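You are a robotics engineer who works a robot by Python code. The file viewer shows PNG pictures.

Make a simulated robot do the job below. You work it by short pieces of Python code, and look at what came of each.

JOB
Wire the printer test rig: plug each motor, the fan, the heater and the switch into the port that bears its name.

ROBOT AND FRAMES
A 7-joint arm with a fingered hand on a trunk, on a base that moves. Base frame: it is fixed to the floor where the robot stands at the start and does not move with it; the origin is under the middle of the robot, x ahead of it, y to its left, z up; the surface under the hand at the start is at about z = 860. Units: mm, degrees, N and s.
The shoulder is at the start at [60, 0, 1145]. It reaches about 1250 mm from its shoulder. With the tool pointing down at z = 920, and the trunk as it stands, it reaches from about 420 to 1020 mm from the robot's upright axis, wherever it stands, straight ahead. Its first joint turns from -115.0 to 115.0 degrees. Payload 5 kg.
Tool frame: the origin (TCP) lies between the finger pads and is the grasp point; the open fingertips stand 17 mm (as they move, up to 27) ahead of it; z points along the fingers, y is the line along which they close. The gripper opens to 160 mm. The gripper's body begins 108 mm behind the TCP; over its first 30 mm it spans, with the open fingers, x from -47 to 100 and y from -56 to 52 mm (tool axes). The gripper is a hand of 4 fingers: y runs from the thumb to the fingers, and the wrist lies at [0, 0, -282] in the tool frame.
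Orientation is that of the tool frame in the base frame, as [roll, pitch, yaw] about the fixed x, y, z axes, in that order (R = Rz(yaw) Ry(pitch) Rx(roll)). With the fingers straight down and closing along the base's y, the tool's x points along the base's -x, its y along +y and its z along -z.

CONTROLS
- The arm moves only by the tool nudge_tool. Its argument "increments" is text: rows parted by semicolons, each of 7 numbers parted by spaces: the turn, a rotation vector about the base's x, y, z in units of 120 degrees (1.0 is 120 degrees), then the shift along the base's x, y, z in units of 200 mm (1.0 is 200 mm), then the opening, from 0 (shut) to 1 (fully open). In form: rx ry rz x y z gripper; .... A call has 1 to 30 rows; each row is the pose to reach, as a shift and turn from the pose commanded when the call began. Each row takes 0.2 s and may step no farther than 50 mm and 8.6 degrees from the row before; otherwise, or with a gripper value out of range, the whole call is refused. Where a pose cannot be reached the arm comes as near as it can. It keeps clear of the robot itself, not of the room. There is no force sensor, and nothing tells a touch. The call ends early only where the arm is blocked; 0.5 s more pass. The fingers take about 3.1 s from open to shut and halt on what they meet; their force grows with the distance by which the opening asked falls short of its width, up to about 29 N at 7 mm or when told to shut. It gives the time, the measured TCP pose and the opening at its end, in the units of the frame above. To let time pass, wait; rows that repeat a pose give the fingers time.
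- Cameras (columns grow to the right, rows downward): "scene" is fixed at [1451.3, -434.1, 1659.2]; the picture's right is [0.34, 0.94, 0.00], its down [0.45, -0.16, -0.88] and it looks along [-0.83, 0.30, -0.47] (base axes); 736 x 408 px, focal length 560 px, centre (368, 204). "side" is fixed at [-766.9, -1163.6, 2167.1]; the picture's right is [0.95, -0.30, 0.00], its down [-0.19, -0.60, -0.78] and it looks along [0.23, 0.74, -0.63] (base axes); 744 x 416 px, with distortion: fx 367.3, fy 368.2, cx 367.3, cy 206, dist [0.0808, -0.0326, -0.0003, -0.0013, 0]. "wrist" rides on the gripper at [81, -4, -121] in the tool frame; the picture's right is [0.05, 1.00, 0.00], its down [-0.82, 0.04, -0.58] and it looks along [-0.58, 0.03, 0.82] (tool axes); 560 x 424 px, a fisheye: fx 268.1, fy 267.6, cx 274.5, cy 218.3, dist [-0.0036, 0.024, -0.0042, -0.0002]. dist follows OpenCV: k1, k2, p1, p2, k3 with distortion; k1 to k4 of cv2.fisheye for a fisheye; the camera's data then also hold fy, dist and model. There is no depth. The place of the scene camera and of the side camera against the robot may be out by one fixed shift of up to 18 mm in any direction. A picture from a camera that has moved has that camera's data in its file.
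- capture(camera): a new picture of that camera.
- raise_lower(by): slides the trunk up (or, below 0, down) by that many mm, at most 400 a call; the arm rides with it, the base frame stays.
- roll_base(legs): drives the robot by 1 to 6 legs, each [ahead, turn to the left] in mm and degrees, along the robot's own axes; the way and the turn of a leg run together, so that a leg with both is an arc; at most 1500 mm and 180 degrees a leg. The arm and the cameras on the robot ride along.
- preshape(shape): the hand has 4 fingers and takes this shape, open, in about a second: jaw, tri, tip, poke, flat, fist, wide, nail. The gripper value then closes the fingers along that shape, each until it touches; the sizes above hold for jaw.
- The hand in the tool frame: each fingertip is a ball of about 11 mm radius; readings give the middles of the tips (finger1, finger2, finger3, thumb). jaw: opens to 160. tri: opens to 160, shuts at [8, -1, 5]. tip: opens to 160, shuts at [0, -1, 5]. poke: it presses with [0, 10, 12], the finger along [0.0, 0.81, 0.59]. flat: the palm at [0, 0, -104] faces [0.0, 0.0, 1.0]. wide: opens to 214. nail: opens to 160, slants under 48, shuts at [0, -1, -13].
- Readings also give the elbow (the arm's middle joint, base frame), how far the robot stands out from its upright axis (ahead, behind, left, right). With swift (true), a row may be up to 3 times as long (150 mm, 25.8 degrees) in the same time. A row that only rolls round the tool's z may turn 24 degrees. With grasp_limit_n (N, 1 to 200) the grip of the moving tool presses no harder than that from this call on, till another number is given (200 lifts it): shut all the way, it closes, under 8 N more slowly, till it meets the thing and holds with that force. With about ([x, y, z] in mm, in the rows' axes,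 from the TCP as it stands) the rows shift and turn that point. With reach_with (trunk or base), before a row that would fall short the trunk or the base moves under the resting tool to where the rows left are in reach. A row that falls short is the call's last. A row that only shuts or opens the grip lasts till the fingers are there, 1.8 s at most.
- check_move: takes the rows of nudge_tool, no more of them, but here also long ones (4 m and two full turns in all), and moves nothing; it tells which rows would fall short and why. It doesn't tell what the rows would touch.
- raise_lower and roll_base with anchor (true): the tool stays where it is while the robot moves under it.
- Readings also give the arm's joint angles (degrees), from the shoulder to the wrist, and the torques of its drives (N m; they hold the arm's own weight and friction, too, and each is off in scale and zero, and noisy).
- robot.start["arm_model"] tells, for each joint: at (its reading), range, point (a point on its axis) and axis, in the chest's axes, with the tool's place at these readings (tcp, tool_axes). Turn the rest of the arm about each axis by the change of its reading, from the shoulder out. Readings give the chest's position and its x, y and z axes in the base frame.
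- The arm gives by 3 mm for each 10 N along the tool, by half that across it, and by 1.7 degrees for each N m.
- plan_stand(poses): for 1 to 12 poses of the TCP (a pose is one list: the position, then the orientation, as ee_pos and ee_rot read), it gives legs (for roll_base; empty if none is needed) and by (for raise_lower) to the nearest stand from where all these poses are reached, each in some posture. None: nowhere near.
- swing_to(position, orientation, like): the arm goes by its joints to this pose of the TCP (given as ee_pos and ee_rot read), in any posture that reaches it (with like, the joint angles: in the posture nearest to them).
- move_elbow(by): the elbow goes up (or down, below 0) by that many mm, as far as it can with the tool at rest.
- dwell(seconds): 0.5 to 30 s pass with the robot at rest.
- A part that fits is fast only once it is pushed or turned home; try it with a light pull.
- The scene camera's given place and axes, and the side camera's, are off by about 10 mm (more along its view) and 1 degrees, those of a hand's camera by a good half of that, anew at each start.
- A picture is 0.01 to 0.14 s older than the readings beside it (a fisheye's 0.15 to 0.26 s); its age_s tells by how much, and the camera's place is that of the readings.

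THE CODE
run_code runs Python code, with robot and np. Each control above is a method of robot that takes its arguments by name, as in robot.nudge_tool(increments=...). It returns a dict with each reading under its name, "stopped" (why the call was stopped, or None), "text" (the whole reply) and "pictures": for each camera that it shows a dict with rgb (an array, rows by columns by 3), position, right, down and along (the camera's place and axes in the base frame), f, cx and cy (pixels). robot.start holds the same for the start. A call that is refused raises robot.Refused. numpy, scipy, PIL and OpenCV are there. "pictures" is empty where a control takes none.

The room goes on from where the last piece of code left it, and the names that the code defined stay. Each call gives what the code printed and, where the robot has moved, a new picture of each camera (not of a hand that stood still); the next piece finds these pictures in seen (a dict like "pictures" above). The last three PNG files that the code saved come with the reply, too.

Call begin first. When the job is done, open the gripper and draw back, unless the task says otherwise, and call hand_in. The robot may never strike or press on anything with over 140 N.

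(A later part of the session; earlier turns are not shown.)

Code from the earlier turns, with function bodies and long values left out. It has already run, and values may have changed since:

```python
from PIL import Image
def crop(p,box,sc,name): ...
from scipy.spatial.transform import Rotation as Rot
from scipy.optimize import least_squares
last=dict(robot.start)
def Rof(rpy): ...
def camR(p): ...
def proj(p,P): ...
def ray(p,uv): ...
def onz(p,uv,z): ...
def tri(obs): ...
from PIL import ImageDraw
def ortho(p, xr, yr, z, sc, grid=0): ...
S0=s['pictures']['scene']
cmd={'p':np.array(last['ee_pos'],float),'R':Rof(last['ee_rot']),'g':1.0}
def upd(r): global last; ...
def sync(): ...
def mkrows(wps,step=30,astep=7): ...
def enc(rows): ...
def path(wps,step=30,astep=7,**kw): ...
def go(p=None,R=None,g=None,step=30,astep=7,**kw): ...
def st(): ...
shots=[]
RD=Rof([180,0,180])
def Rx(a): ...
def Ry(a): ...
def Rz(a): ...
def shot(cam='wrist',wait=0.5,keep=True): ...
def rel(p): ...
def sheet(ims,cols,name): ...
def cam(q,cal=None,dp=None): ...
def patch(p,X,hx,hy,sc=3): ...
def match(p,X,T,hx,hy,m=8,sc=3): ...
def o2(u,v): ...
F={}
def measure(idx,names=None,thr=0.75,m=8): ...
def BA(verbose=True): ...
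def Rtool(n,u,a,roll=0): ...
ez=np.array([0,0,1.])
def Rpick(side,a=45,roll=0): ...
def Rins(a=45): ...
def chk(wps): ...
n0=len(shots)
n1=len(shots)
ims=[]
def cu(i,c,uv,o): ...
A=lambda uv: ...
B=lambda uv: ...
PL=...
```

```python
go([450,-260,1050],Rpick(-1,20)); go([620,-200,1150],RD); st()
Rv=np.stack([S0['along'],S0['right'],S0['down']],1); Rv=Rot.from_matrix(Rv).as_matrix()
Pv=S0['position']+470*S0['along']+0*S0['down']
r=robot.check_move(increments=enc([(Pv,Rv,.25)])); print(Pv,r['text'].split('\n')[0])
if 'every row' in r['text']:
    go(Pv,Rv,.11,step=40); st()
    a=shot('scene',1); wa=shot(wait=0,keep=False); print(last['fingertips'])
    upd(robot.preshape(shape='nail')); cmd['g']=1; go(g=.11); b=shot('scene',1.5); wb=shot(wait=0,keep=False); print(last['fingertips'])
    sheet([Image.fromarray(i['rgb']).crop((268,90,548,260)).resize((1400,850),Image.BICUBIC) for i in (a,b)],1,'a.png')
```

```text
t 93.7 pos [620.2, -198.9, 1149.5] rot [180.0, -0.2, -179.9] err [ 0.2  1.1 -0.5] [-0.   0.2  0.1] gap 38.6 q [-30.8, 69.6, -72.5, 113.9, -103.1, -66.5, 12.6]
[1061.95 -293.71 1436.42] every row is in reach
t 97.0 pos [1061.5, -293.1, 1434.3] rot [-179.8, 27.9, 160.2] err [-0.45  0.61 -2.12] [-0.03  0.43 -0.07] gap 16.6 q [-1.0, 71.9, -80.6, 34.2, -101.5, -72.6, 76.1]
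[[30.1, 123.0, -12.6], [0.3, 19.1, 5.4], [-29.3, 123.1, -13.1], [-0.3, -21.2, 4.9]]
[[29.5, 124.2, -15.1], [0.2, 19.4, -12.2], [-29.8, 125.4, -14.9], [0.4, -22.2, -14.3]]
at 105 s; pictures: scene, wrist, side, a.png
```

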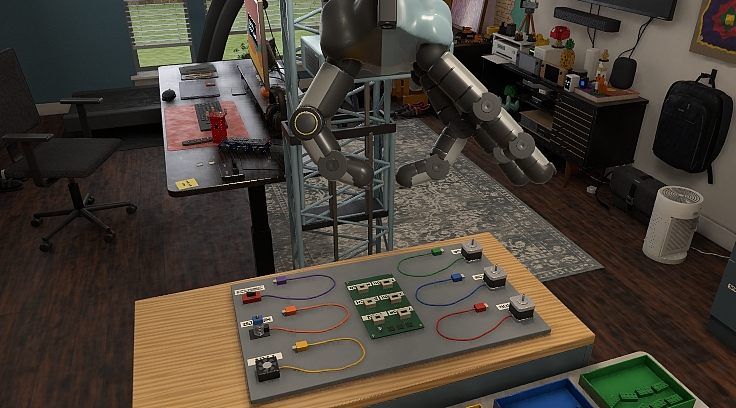

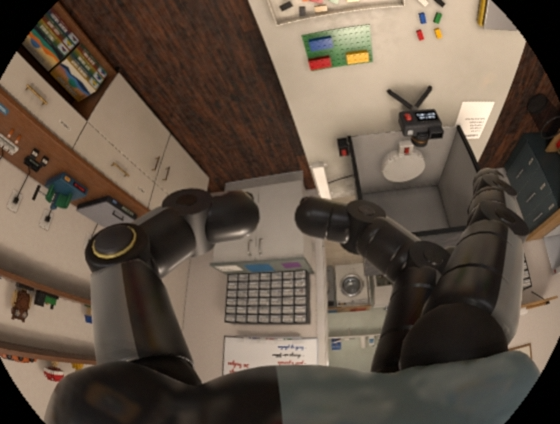

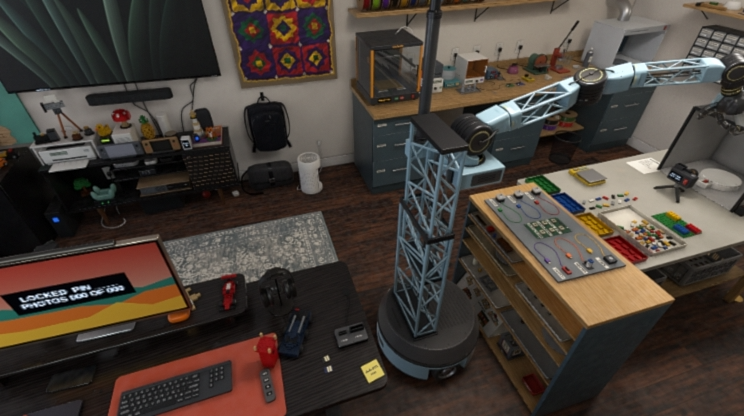

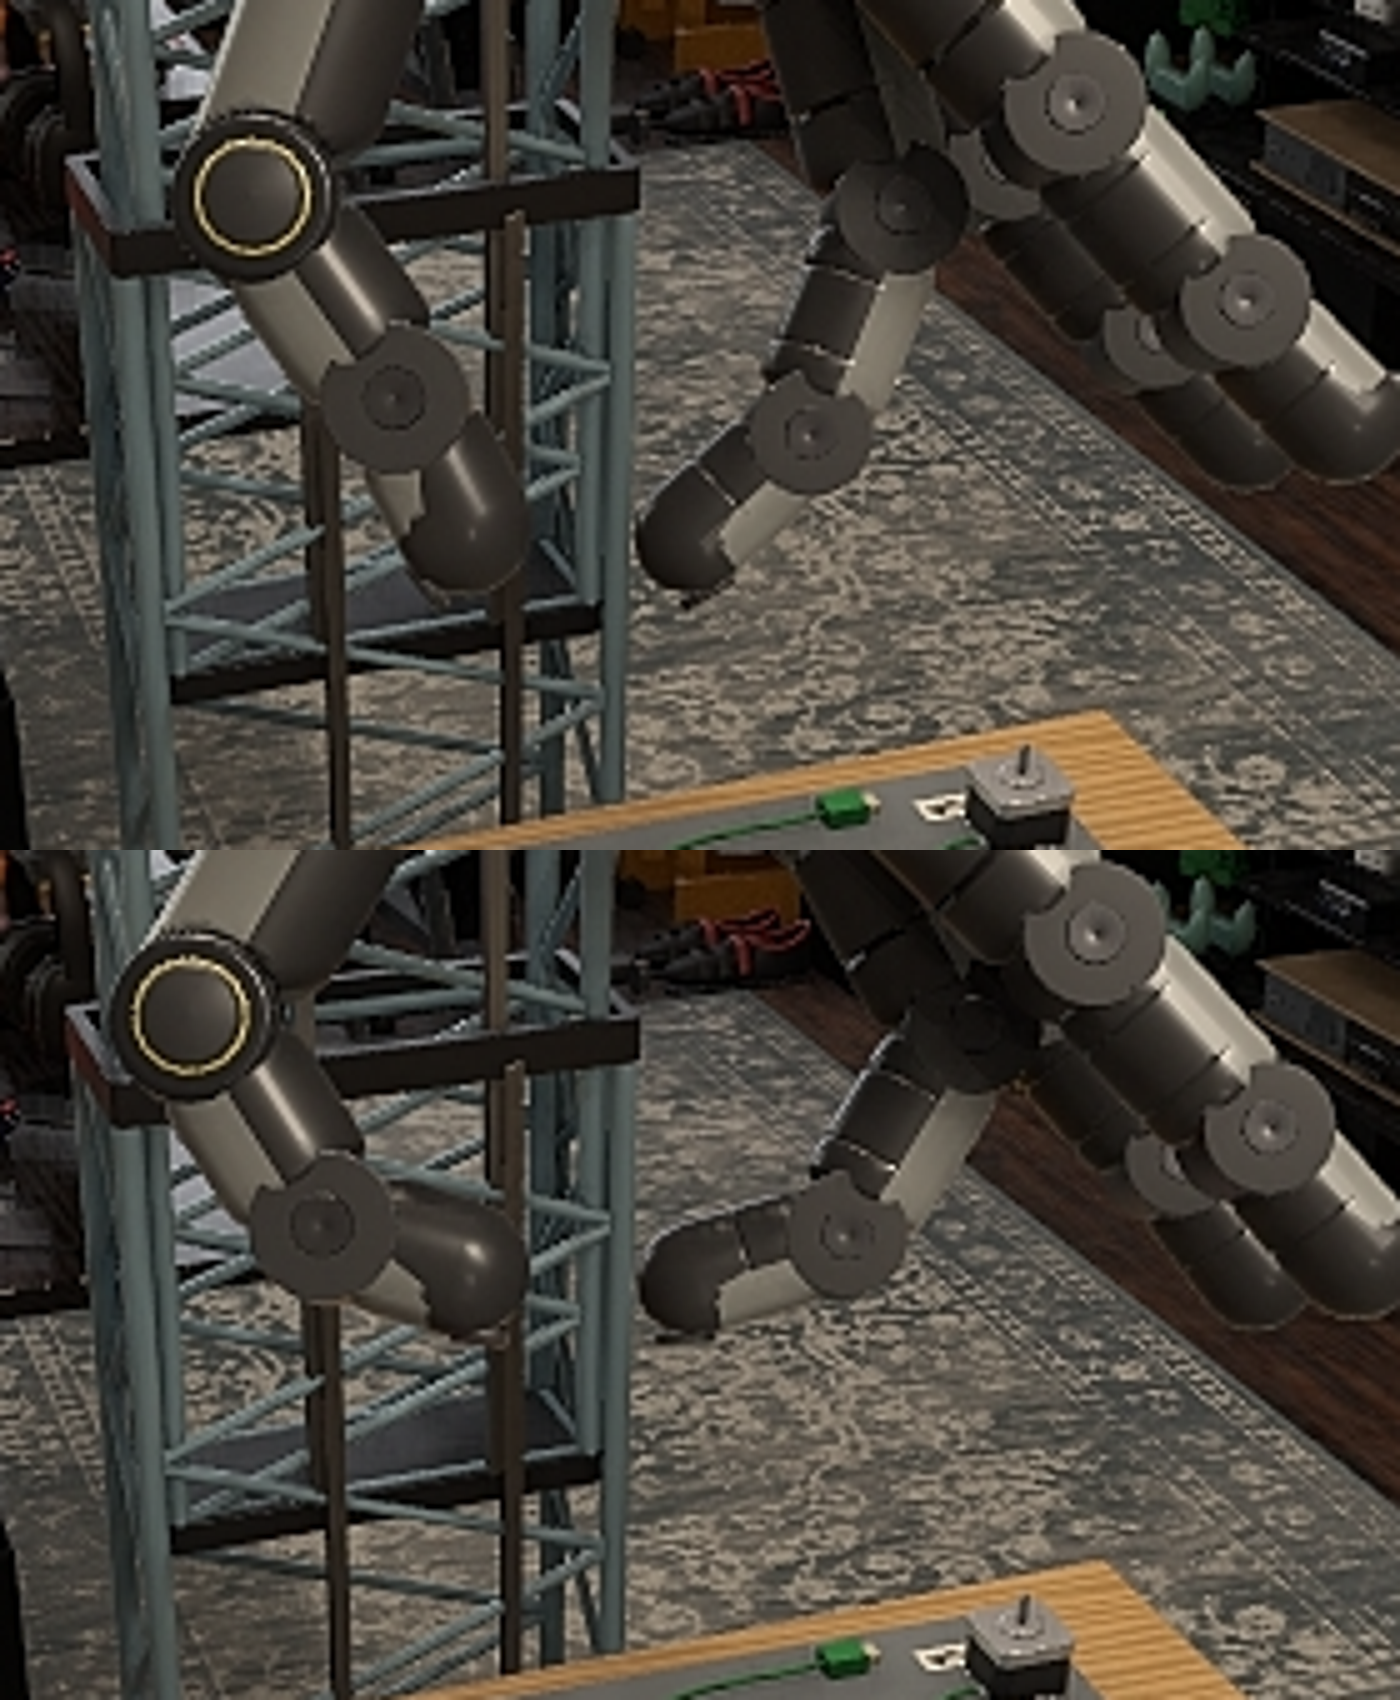

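```python
Rv2=Rot.from_rotvec(-np.radians(80)*S0['right']/np.linalg.norm(S0['right'])).as_matrix()@Rv; print(Rv2[:,2],S0['along'])
Pv2=S0['position']+340*S0['along']+40*S0['down']
r=robot.check_move(increments=enc([(Pv2,Rv2,.11)])); print(Pv2,r['text'].split('\n')[0])
if 'every row' in r['text']:
    go(Pv2,Rv2,step=20); st()
    b2=shot('scene',1); print(last['fingertips'])
    upd(robot.preshape(shape='tip')); cmd['g']=1; go(g=.11); a2=shot('scene',1.5); print(last['fingertips'])
    sheet([Image.fromarray(i['rgb']).crop((290,190,490,300)).resize((1400,770),Image.BICUBIC) for i in (a2,b2)],1,'a.png')
```

```text
[ 0.89 -0.32  0.31] [-0.83  0.3  -0.47]
[1187.48 -338.97 1462.82] every row is in reach
t 108.2 pos [1186.4, -339.6, 1462.8] rot [0.2, 71.9, -19.6] err [-1.08 -0.63 -0.02] [0.12 0.16 0.04] gap 17.9 q [-6.3, 101.4, -106.1, 47.9, 57.6, -23.8, -34.5]
[[29.5, 124.2, -15.1], [0.2, 19.4, -12.2], [-29.8, 125.4, -14.9], [0.4, -22.2, -14.3]]
[[30.0, 123.0, -12.7], [-0.2, 19.8, 7.2], [-30.0, 124.1, -14.4], [0.1, -22.4, 3.4]]
at 115 s; pictures: scene, wrist, side, a.png
```

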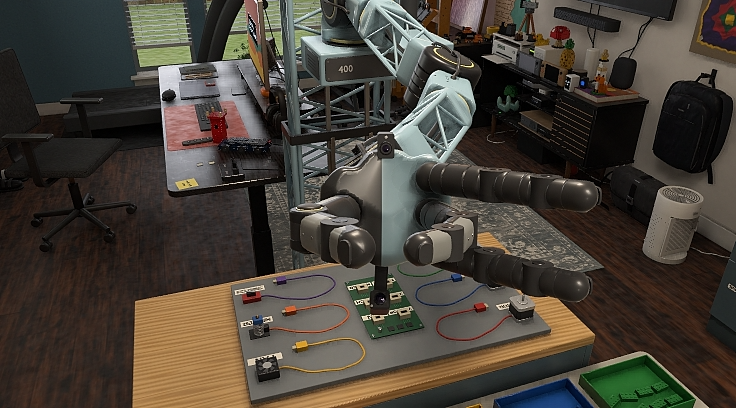

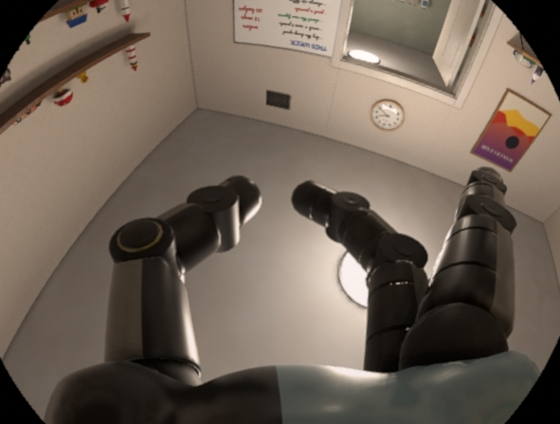

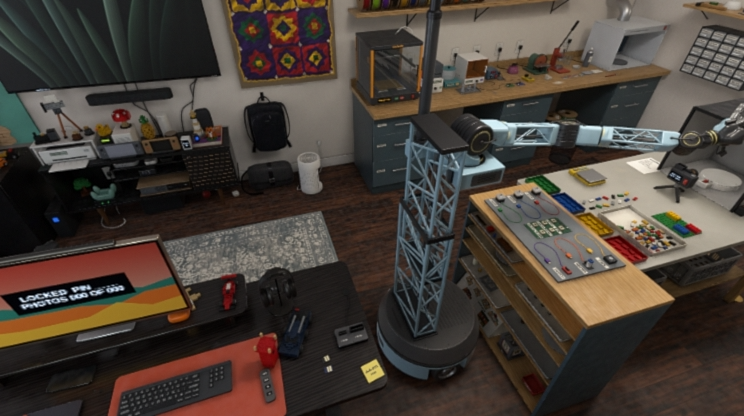

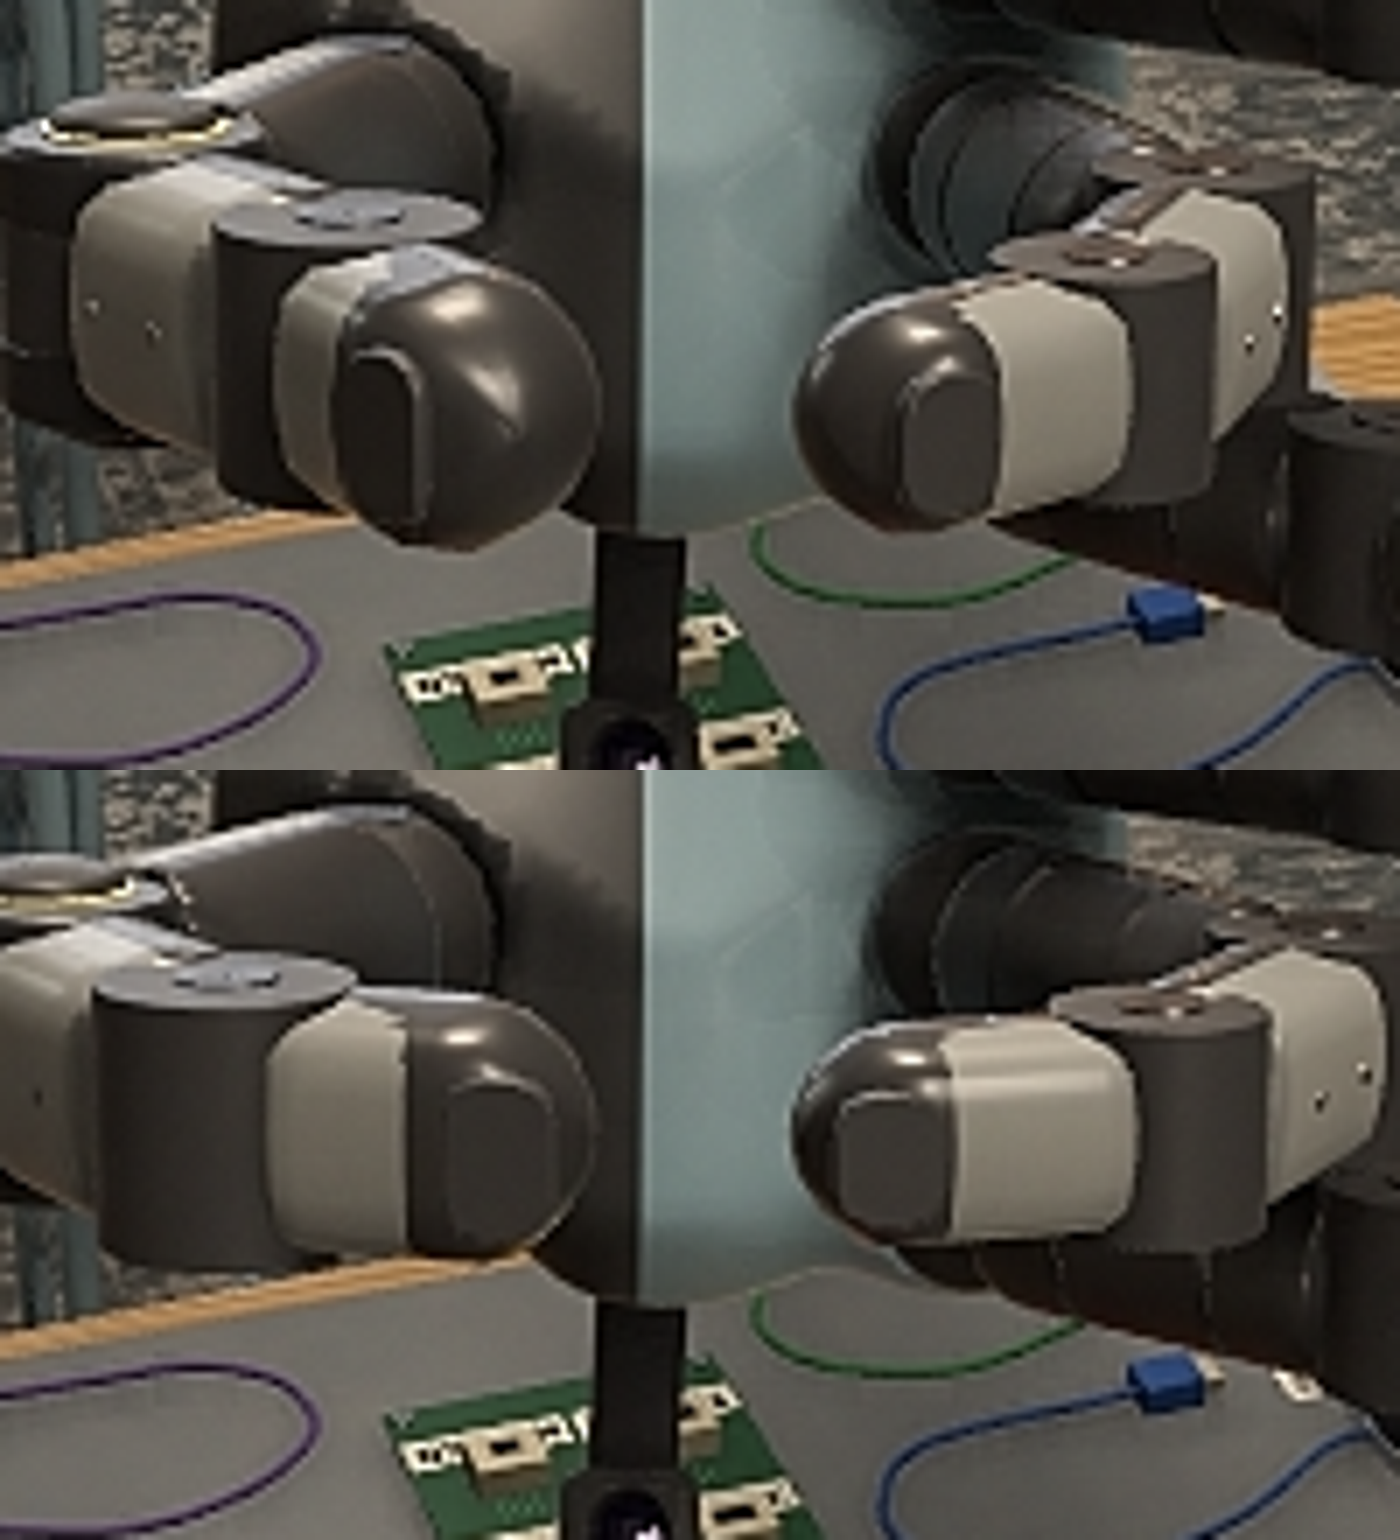

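```python
go(Pv,Rv,step=30); go([620,-200,1150],RD,step=40); st()
go([625,-270,1020],Rpick(-1,20)); st()
PLUG={'yellow':[628.7,-297.6],'orange':[514.1,-294.9],'purple':[399.6,-292.1],'red':[639.8,93.3],'blue':[524.4,96.2],'green':[409.7,99.1]}
go([628,-292,930],Rpick(-1,32),.2); st(); print(last['elbow'])
p=shot(); c=cam(p)
def overlay(c,box,sc,lines=[],balls=[],pts=[]):
    im=Image.fromarray(c['rgb']).crop(box); im=im.resize((int(im.width*sc),int(im.height*sc)),Image.BICUBIC); d=ImageDraw.Draw(im,'RGBA')
    f=lambda P:[tuple(v) for v in ((proj(c,np.atleast_2d(P))+.5-box[:2])*sc)]
    for L,col in lines: d.line(f(L),fill=col,width=1)
    for C,r in balls:
        v=C-c['position'];D=np.linalg.norm(v);v/=D;a=np.cross(v,[0,0,1.]);a/=np.linalg.norm(a);b=np.cross(v,a);t=np.linspace(0,2*np.pi,40)[:,None]
        d.line(f(C+r*(np.cos(t)*a+np.sin(t)*b)),fill=(0,255,255,160))
    for P in pts:
        u,v=f(P)[0]; d.ellipse([u-2,v-2,u+2,v+2],fill=(255,0,255))
    return im
print(p['tips'],p['gap'])
overlay(c,(190,150,370,260),8,balls=[(c['P']+c['R']@[0,-1+16+10.7,6],10.5),(c['P']+c['R']@[0,-1-16-12,4],12)]).save('a.png')
```

```text
t 122.2 pos [621.1, -200.0, 1149.9] rot [-179.7, 0.1, 179.8] err [ 1.1  0.  -0.1] [-0.3 -0.1 -0.2] gap 16.7 q [-31.3, 71.1, -73.7, 114.2, -101.7, -67.7, 12.3]
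t 125.9 pos [625.3, -270.5, 1019.3] rot [180.0, -20.2, -91.6] err [ 0.3 -0.5 -0.7] [-0.2   0.01 -0.15] gap 16.7 q [-30.1, 81.2, -62.7, 111.0, -95.1, -41.9, -73.6]
t 127.2 pos [630.2, -293.3, 929.8] rot [180.0, -32.1, -91.1] err [ 2.2 -1.3 -0.2] [-0.1   0.    0.35] gap 31.0 q [-32.9, 93.8, -59.6, 105.2, -92.2, -31.6, -64.7]
[497.6, 239.3, 1396.5]
[[30.0, 123.0, -12.7], [0.6, 25.9, 7.0], [-30.0, 124.1, -14.4], [0.3, -29.1, 4.0]] 31.0
at 128 s; pictures: scene, wrist, side, a.png
```

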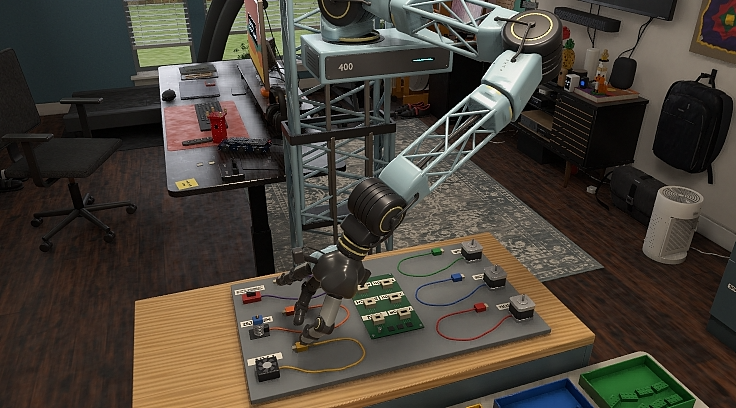

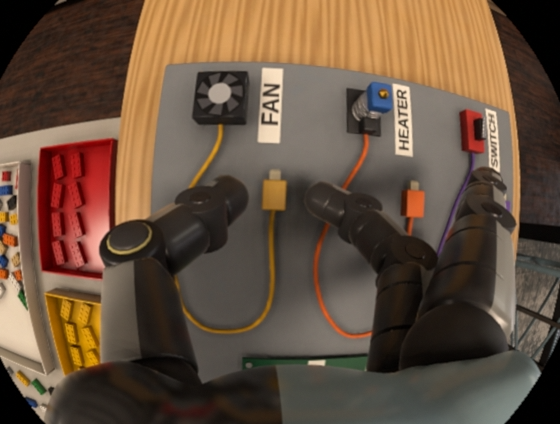

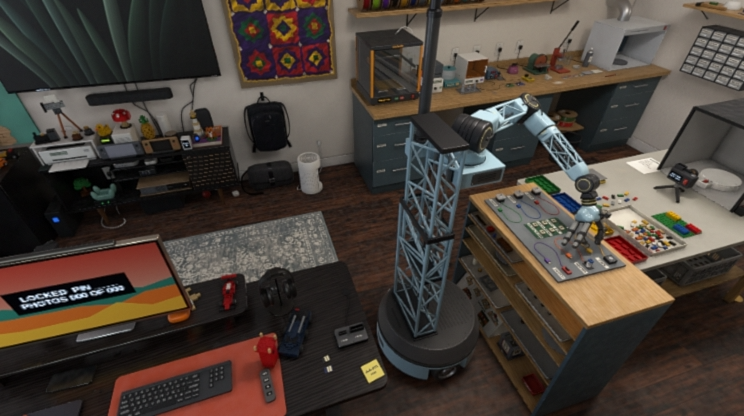

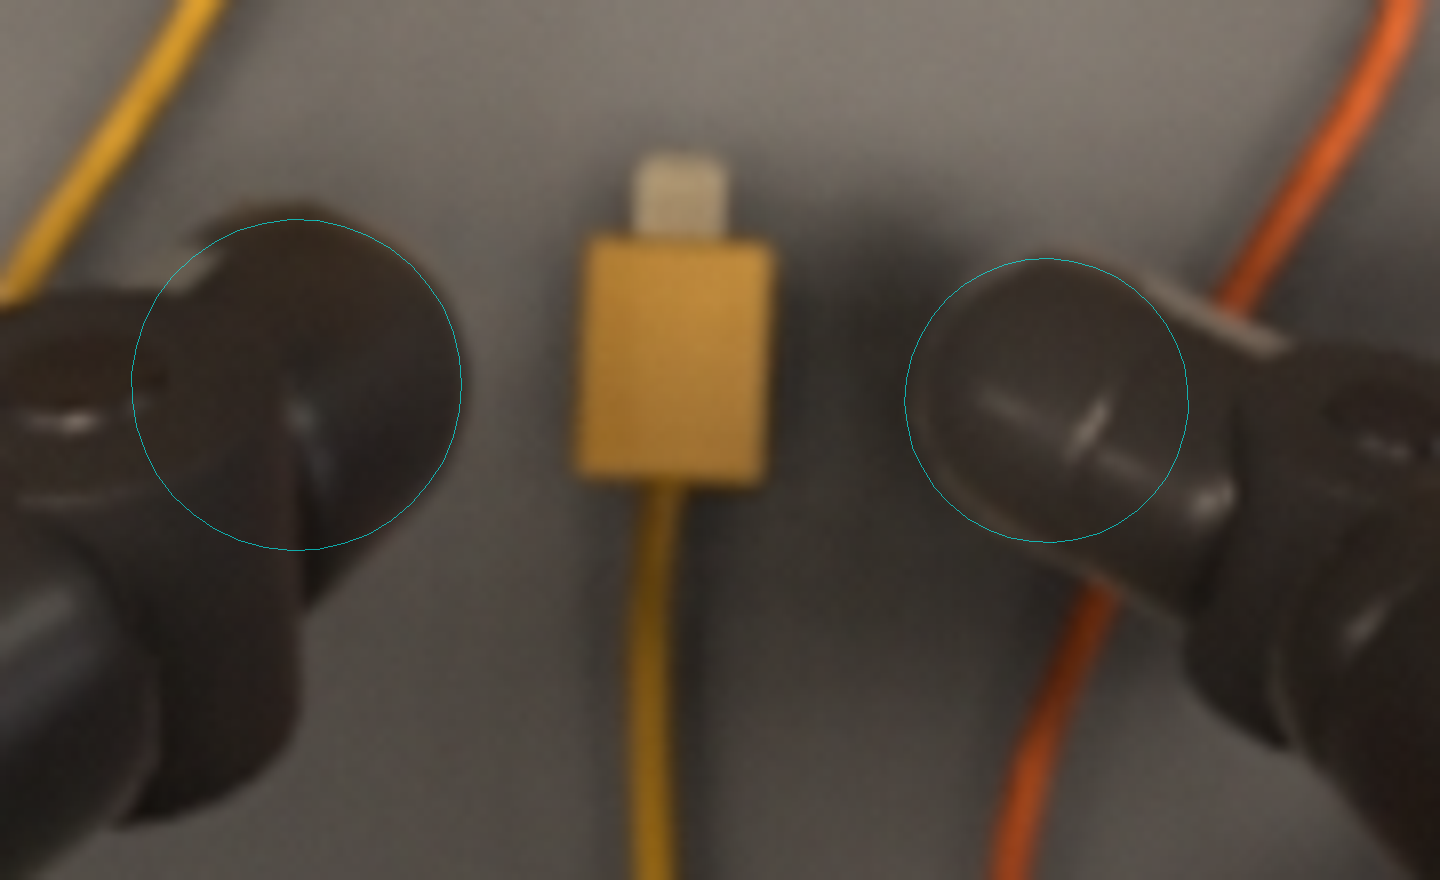

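```python
TPL={}
for n,f in F.items():
    rp=cam(shots[f['ref']]); TPL[n]=patch(rp,onz(rp,f['uv'],f['X'][2]),f['hx'],f['hy'])
def locate(q,thr=.88,verbose=True,skip=()):
    q['dp']=np.zeros(6)
    for it in range(2):
        p=cam(q); ob={}
        for n,f in F.items():
            if n in skip or (n[0]=='m' and n=='mZ' and 'ok' not in f): continue
            uv0=proj(p,f['X'])
            if not(12<uv0[0]<548 and 8<uv0[1]<360): continue
            uv,sc=match(p,f['X'],TPL[n],f['hx'],f['hy'],5)
            if sc>thr: ob[n]=uv
        if not ob: break
        X=np.array([F[n]['X'] for n in ob]);U=np.array(list(ob.values()))
        sol=least_squares(lambda d:np.concatenate([d[:3]/1.0,d[3:]/.15,((proj(cam(q,None,d),X)-U)/.15).ravel()]),q['dp'],loss='soft_l1'); q['dp']=sol.x
    if verbose: print('loc',list(ob),'dp',q['dp'],'meas',q['tp']-q['cp'],'rms',np.sqrt(np.mean(sol.fun[6:]**2))*.15 if ob else None)
    return cam(q)
PIN=np.array([0,-1.5,5.3])   # pinch centre in the tool frame
def gop(X,R=None,g=None,**kw):
    R=cmd['R'] if R is None else R
    return go(np.array(X,float)-R@PIN,R,g,**kw)
def pinch(c): return c['P']+c['R']@PIN
Rp=Rtool(Rz(-0.5)@[0,-1,0],ez,32)
gop([628.7,-296.5,896],Rp,.175,step=12); c=locate(shot()); print(pinch(c))
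ims=[]
d=c['dp'][:3].copy(); d[2]=0
for z in [892,890.5,889.5,888.5,887.5]:
    gop(np.array([628.7,-296.5,z])-d,step=3); c=locate(shot()); print(z,pinch(c),c['tips'],last['joint torques'])
    ims.append(overlay(c,(220,160,330,240),5,balls=[(c['P']+c['R']@[0,-1+14+10.7,6],10.5),(c['P']+c['R']@[0,-1-14-12,5],12)]))
sheet(ims,3,'a.png')
```

```text
loc ['mH', 'mF'] dp [-0.54  0.51  0.24 -0.   -0.01 -0.1 ] meas [1.68 0.48 0.21] rms 0.017676960729049087
[ 628.15 -296.    896.24]
loc ['mF'] dp [-0.62 -0.07  0.03 -0.    0.   -0.02] meas [0.63 0.38 0.21] rms 0.005710420850421689
892 [ 628.62 -297.08  892.03] [[30.4, 121.4, -12.3], [0.0, 23.1, 6.1], [-29.6, 122.0, -11.3], [0.4, -26.8, 3.3]] [-0.04, -35.91, -17.26, 3.94, -0.54, 0.91, 0.39]
loc ['mF'] dp [-0.44  0.03 -0.01  0.    0.   -0.01] meas [ 1.03 -1.22  0.31] rms 0.004326204492218283
890.5 [ 628.8  -296.97  890.49] [[30.4, 121.4, -12.3], [0.0, 23.1, 6.1], [-29.6, 122.0, -11.3], [0.4, -26.8, 3.3]] [-0.1, -36.73, -16.96, 4.73, -0.42, 0.88, 0.5]
loc ['mF'] dp [-0.27  0.02 -0.01  0.    0.   -0.01] meas [0.83 0.68 1.11] rms 0.0027481149261455026
889.5 [ 628.97 -296.99  889.49] [[30.4, 121.4, -12.3], [0.0, 23.1, 6.1], [-29.6, 122.0, -11.3], [0.4, -26.8, 3.3]] [-0.02, -36.74, -16.17, 5.67, -0.39, 0.79, 0.4]
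loc ['mF'] dp [-0.13 -0.51  0.21 -0.01  0.   -0.  ] meas [0.83 0.38 1.91] rms 0.005577968306162026
888.5 [ 629.12 -297.51  888.71] [[30.4, 121.4, -12.3], [0.0, 23.1, 6.1], [-29.6, 122.0, -11.3], [0.4, -26.8, 3.3]] [0.42, -35.29, -14.93, 4.69, -0.39, 0.88, 0.37]
loc ['mF'] dp [-0.31 -0.8   0.29 -0.01  0.   -0.01] meas [0.93 0.58 2.71] rms 0.00805528224601953
887.5 [ 628.93 -297.8   887.79] [[30.4, 121.4, -12.3], [0.0, 23.1, 6.1], [-29.6, 122.0, -11.3], [0.4, -26.8, 3.3]] [-0.55, -34.97, -13.42, 3.6, -0.46, 0.06, 0.26]
at 134 s; pictures: scene, wrist, side, a.png
```

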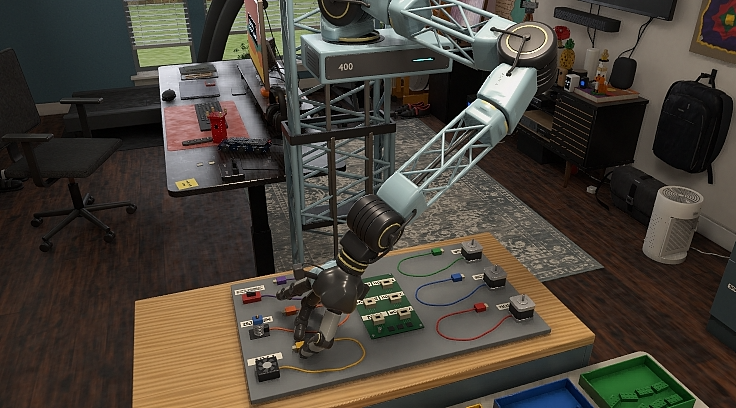

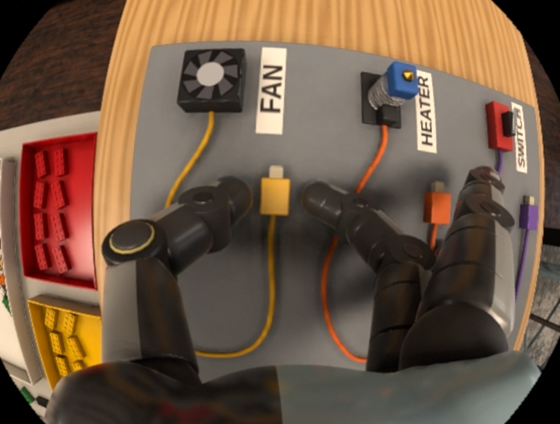

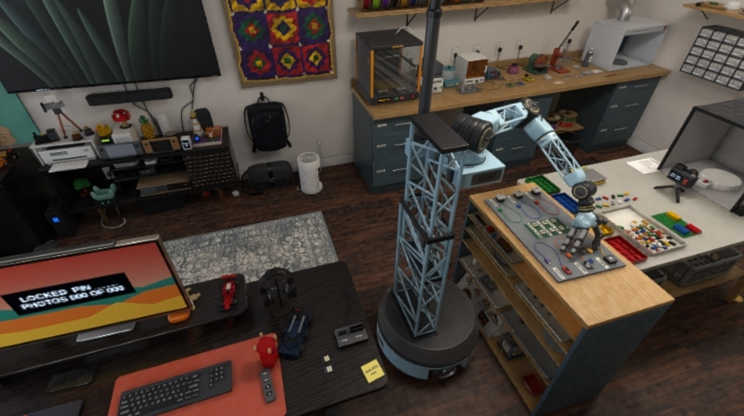

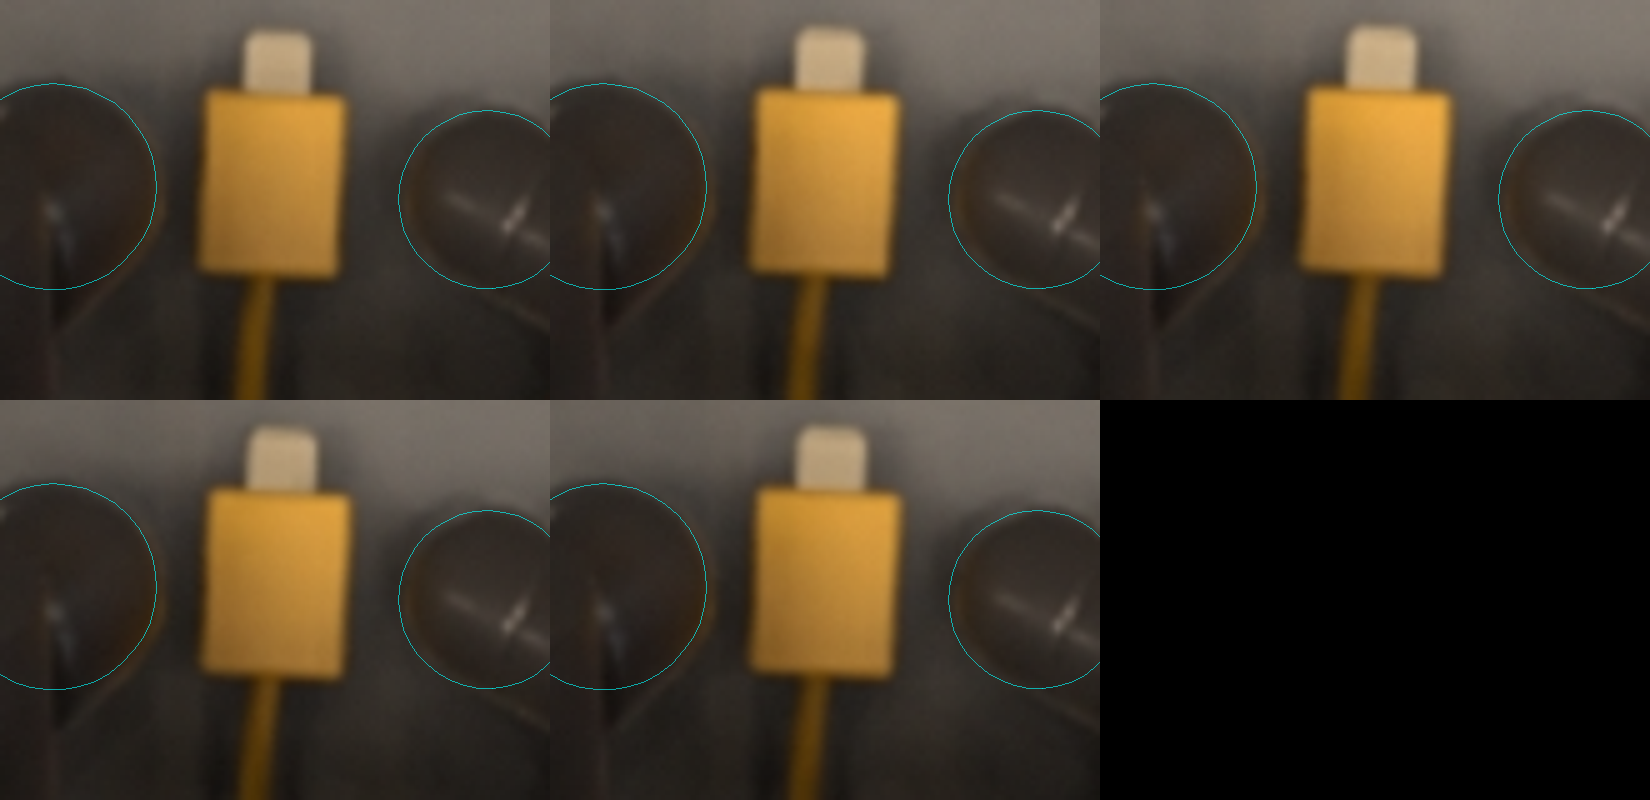

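```python
go(cmd['p']+[0,0,1.0]); 
r=go(g=0,grasp_limit_n=8); c=locate(shot(wait=1)); print(c['gap'],c['tips']); i1=overlay(c,(220,160,330,240),5)
go(cmd['p']+[0,0,6],step=2); c=locate(shot()); print(c['gap'],c['tips']); i2=overlay(c,(220,160,330,240),5)
go(cmd['p']+[0,0,8],step=3); c=locate(shot(wait=2)); print(c['gap'],c['tips']); i3=overlay(c,(220,160,330,240),5)
sc_=shot('scene',0)
sheet([i1,i2,i3,Image.fromarray(sc_['rgb']).crop((270,320,336,368)).resize((550,400),Image.BICUBIC)],2,'a.png')
```

```text
loc ['mF'] dp [-2.86  0.42 -0.19  0.01  0.01 -0.03] meas [-0.87  1.38  2.51] rms 0.011036219208295634
12.1 [[29.9, 95.5, 4.6], [-1.0, 14.2, 6.6], [-29.3, 108.2, -3.4], [-0.1, -20.2, 3.8]]
loc ['mH', 'mF'] dp [-1.24  0.76  0.92 -0.01  0.02 -0.12] meas [ 0.63  0.78 -0.09] rms 0.021956187214827727
6.7 [[30.0, 107.8, -1.8], [-0.5, 8.9, 4.9], [-29.7, 107.4, -2.4], [0.2, -14.7, 2.9]]
loc ['mH', 'mF'] dp [-0.32  0.5  -0.19  0.01 -0.03 -0.09] meas [-0.17 -1.32  0.31] rms 0.019371071820825373
0.0 [[30.5, 95.1, 4.3], [0.2, 7.2, 5.8], [-29.9, 93.7, 4.6], [-0.2, -11.5, 4.3]]
at 143 s; pictures: scene, wrist, side, a.png
```

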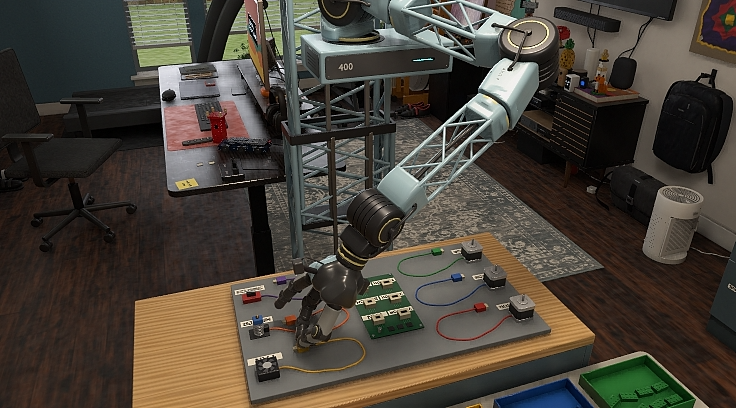

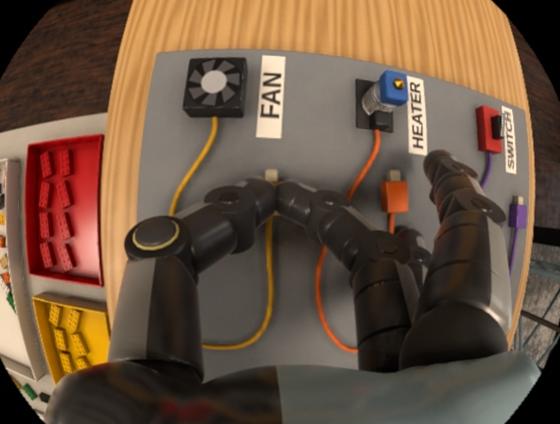

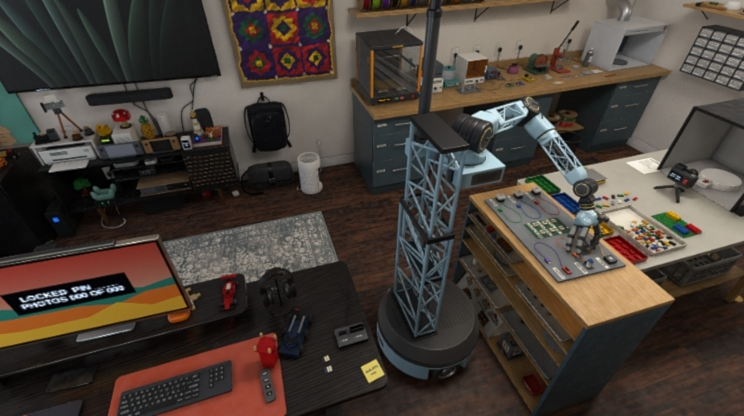

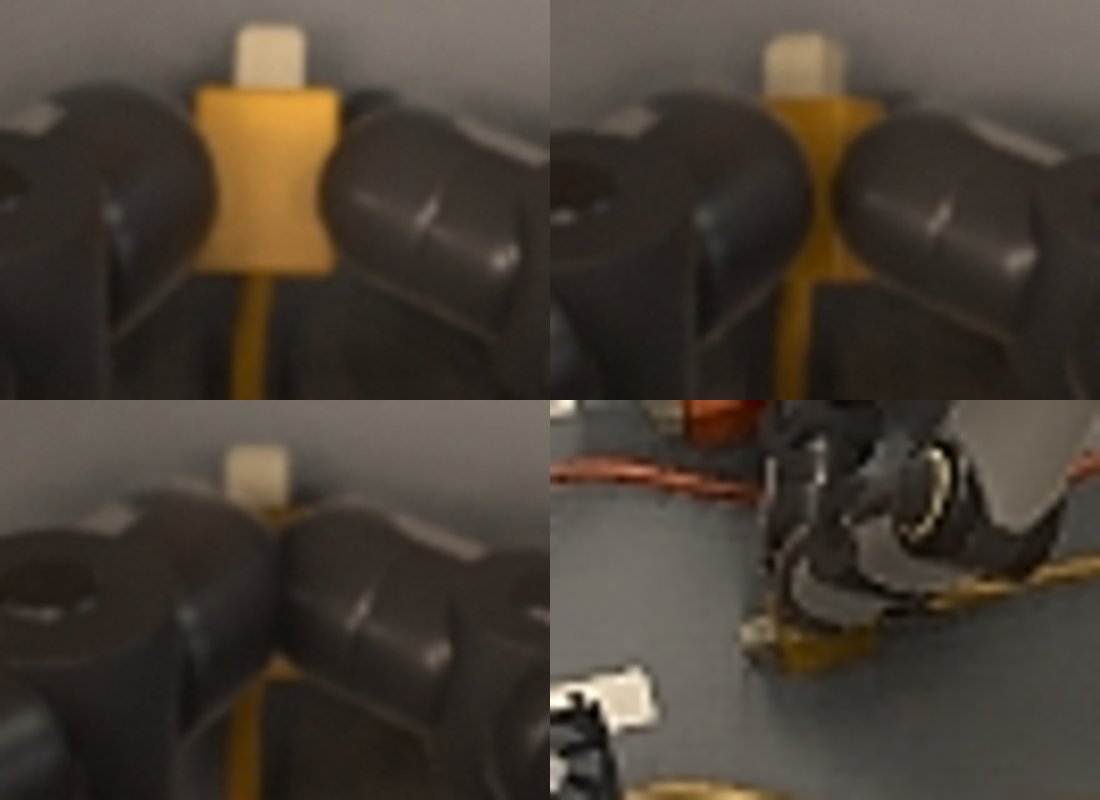

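```python
go(cmd['p']+[0,0,12],step=6); go(cmd['p']+[0,0,25],g=.2); 
Rv0=Rtool(Rz(-0.5)@[0,-1,0],ez,0)
go([628,-297,935],Rv0); c=locate(shot())
ortho(c,(480,700),(-380,-160),886,4,20).save('a.png')
for sh in ['tip','nail']:
    if sh=='nail': upd(robot.preshape(shape='nail')); cmd['g']=1
    for g in [.11,.08,.06,.04,.02,0]:
        go(g=g,grasp_limit_n=200 if sh=='tip' else 5); upd(robot.dwell(seconds=1)); print(sh,g*160,last['finger_gap'],last['fingertips'])
go(g=.17)
```

```text
loc ['s2', 'lF', 'pY', 'pF', 'pS', 'mF', 'mS'] dp [-0.87  0.37 -0.78  0.1  -0.13 -0.12] meas [ 0.6 -0.5 -0.3] rms 0.0927751163663308
tip 17.6 16.9 [[29.6, 125.3, -15.3], [-0.1, 18.8, 6.5], [-30.0, 125.0, -14.7], [-0.1, -21.1, 4.2]]
tip 12.8 10.3 [[29.6, 122.9, -13.0], [0.4, 16.2, 7.4], [-30.6, 123.5, -12.9], [-0.1, -19.0, 5.0]]
tip 9.6 8.2 [[29.6, 122.9, -13.0], [-0.2, 15.3, 6.8], [-30.6, 123.5, -12.9], [-0.2, -17.9, 5.4]]
tip 6.4 5.4 [[30.9, 119.3, -9.4], [0.0, 14.2, 6.6], [-30.0, 124.3, -15.0], [-0.7, -16.6, 4.8]]
tip 3.2 3.5 [[30.1, 125.3, -14.9], [0.3, 12.7, 6.4], [-30.0, 124.3, -15.0], [-0.2, -14.5, 3.4]]
tip 0 0.0 [[29.5, 100.8, 2.3], [-0.3, 5.9, 5.5], [-29.1, 99.3, 1.7], [0.2, -10.2, 2.9]]
nail 17.6 17.0 [[30.0, 120.0, -10.5], [-0.2, 19.4, -12.1], [-30.1, 125.1, -14.4], [0.0, -22.2, -13.7]]
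nail 12.8 12.2 [[30.5, 124.3, -15.4], [-0.4, 16.9, -10.3], [-30.1, 124.5, -14.6], [0.3, -18.3, -13.7]]
nail 9.6 9.7 [[29.8, 124.2, -13.9], [0.3, 15.0, -11.2], [-30.4, 124.8, -15.3], [-0.1, -18.0, -13.2]]
nail 6.4 6.4 [[30.1, 117.4, -8.8], [-0.3, 14.1, -12.2], [-29.9, 122.5, -12.2], [0.4, -16.3, -14.2]]
nail 3.2 3.4 [[29.8, 123.0, -12.6], [0.6, 11.5, -11.8], [-30.1, 125.4, -15.3], [0.3, -13.9, -13.5]]
nail 0 0.0 [[29.7, 103.8, -0.5], [-0.4, 7.6, -12.1], [-29.9, 100.0, 2.2], [0.6, -11.0, -13.4]]
at 174 s; pictures: scene, wrist, side, a.png
```

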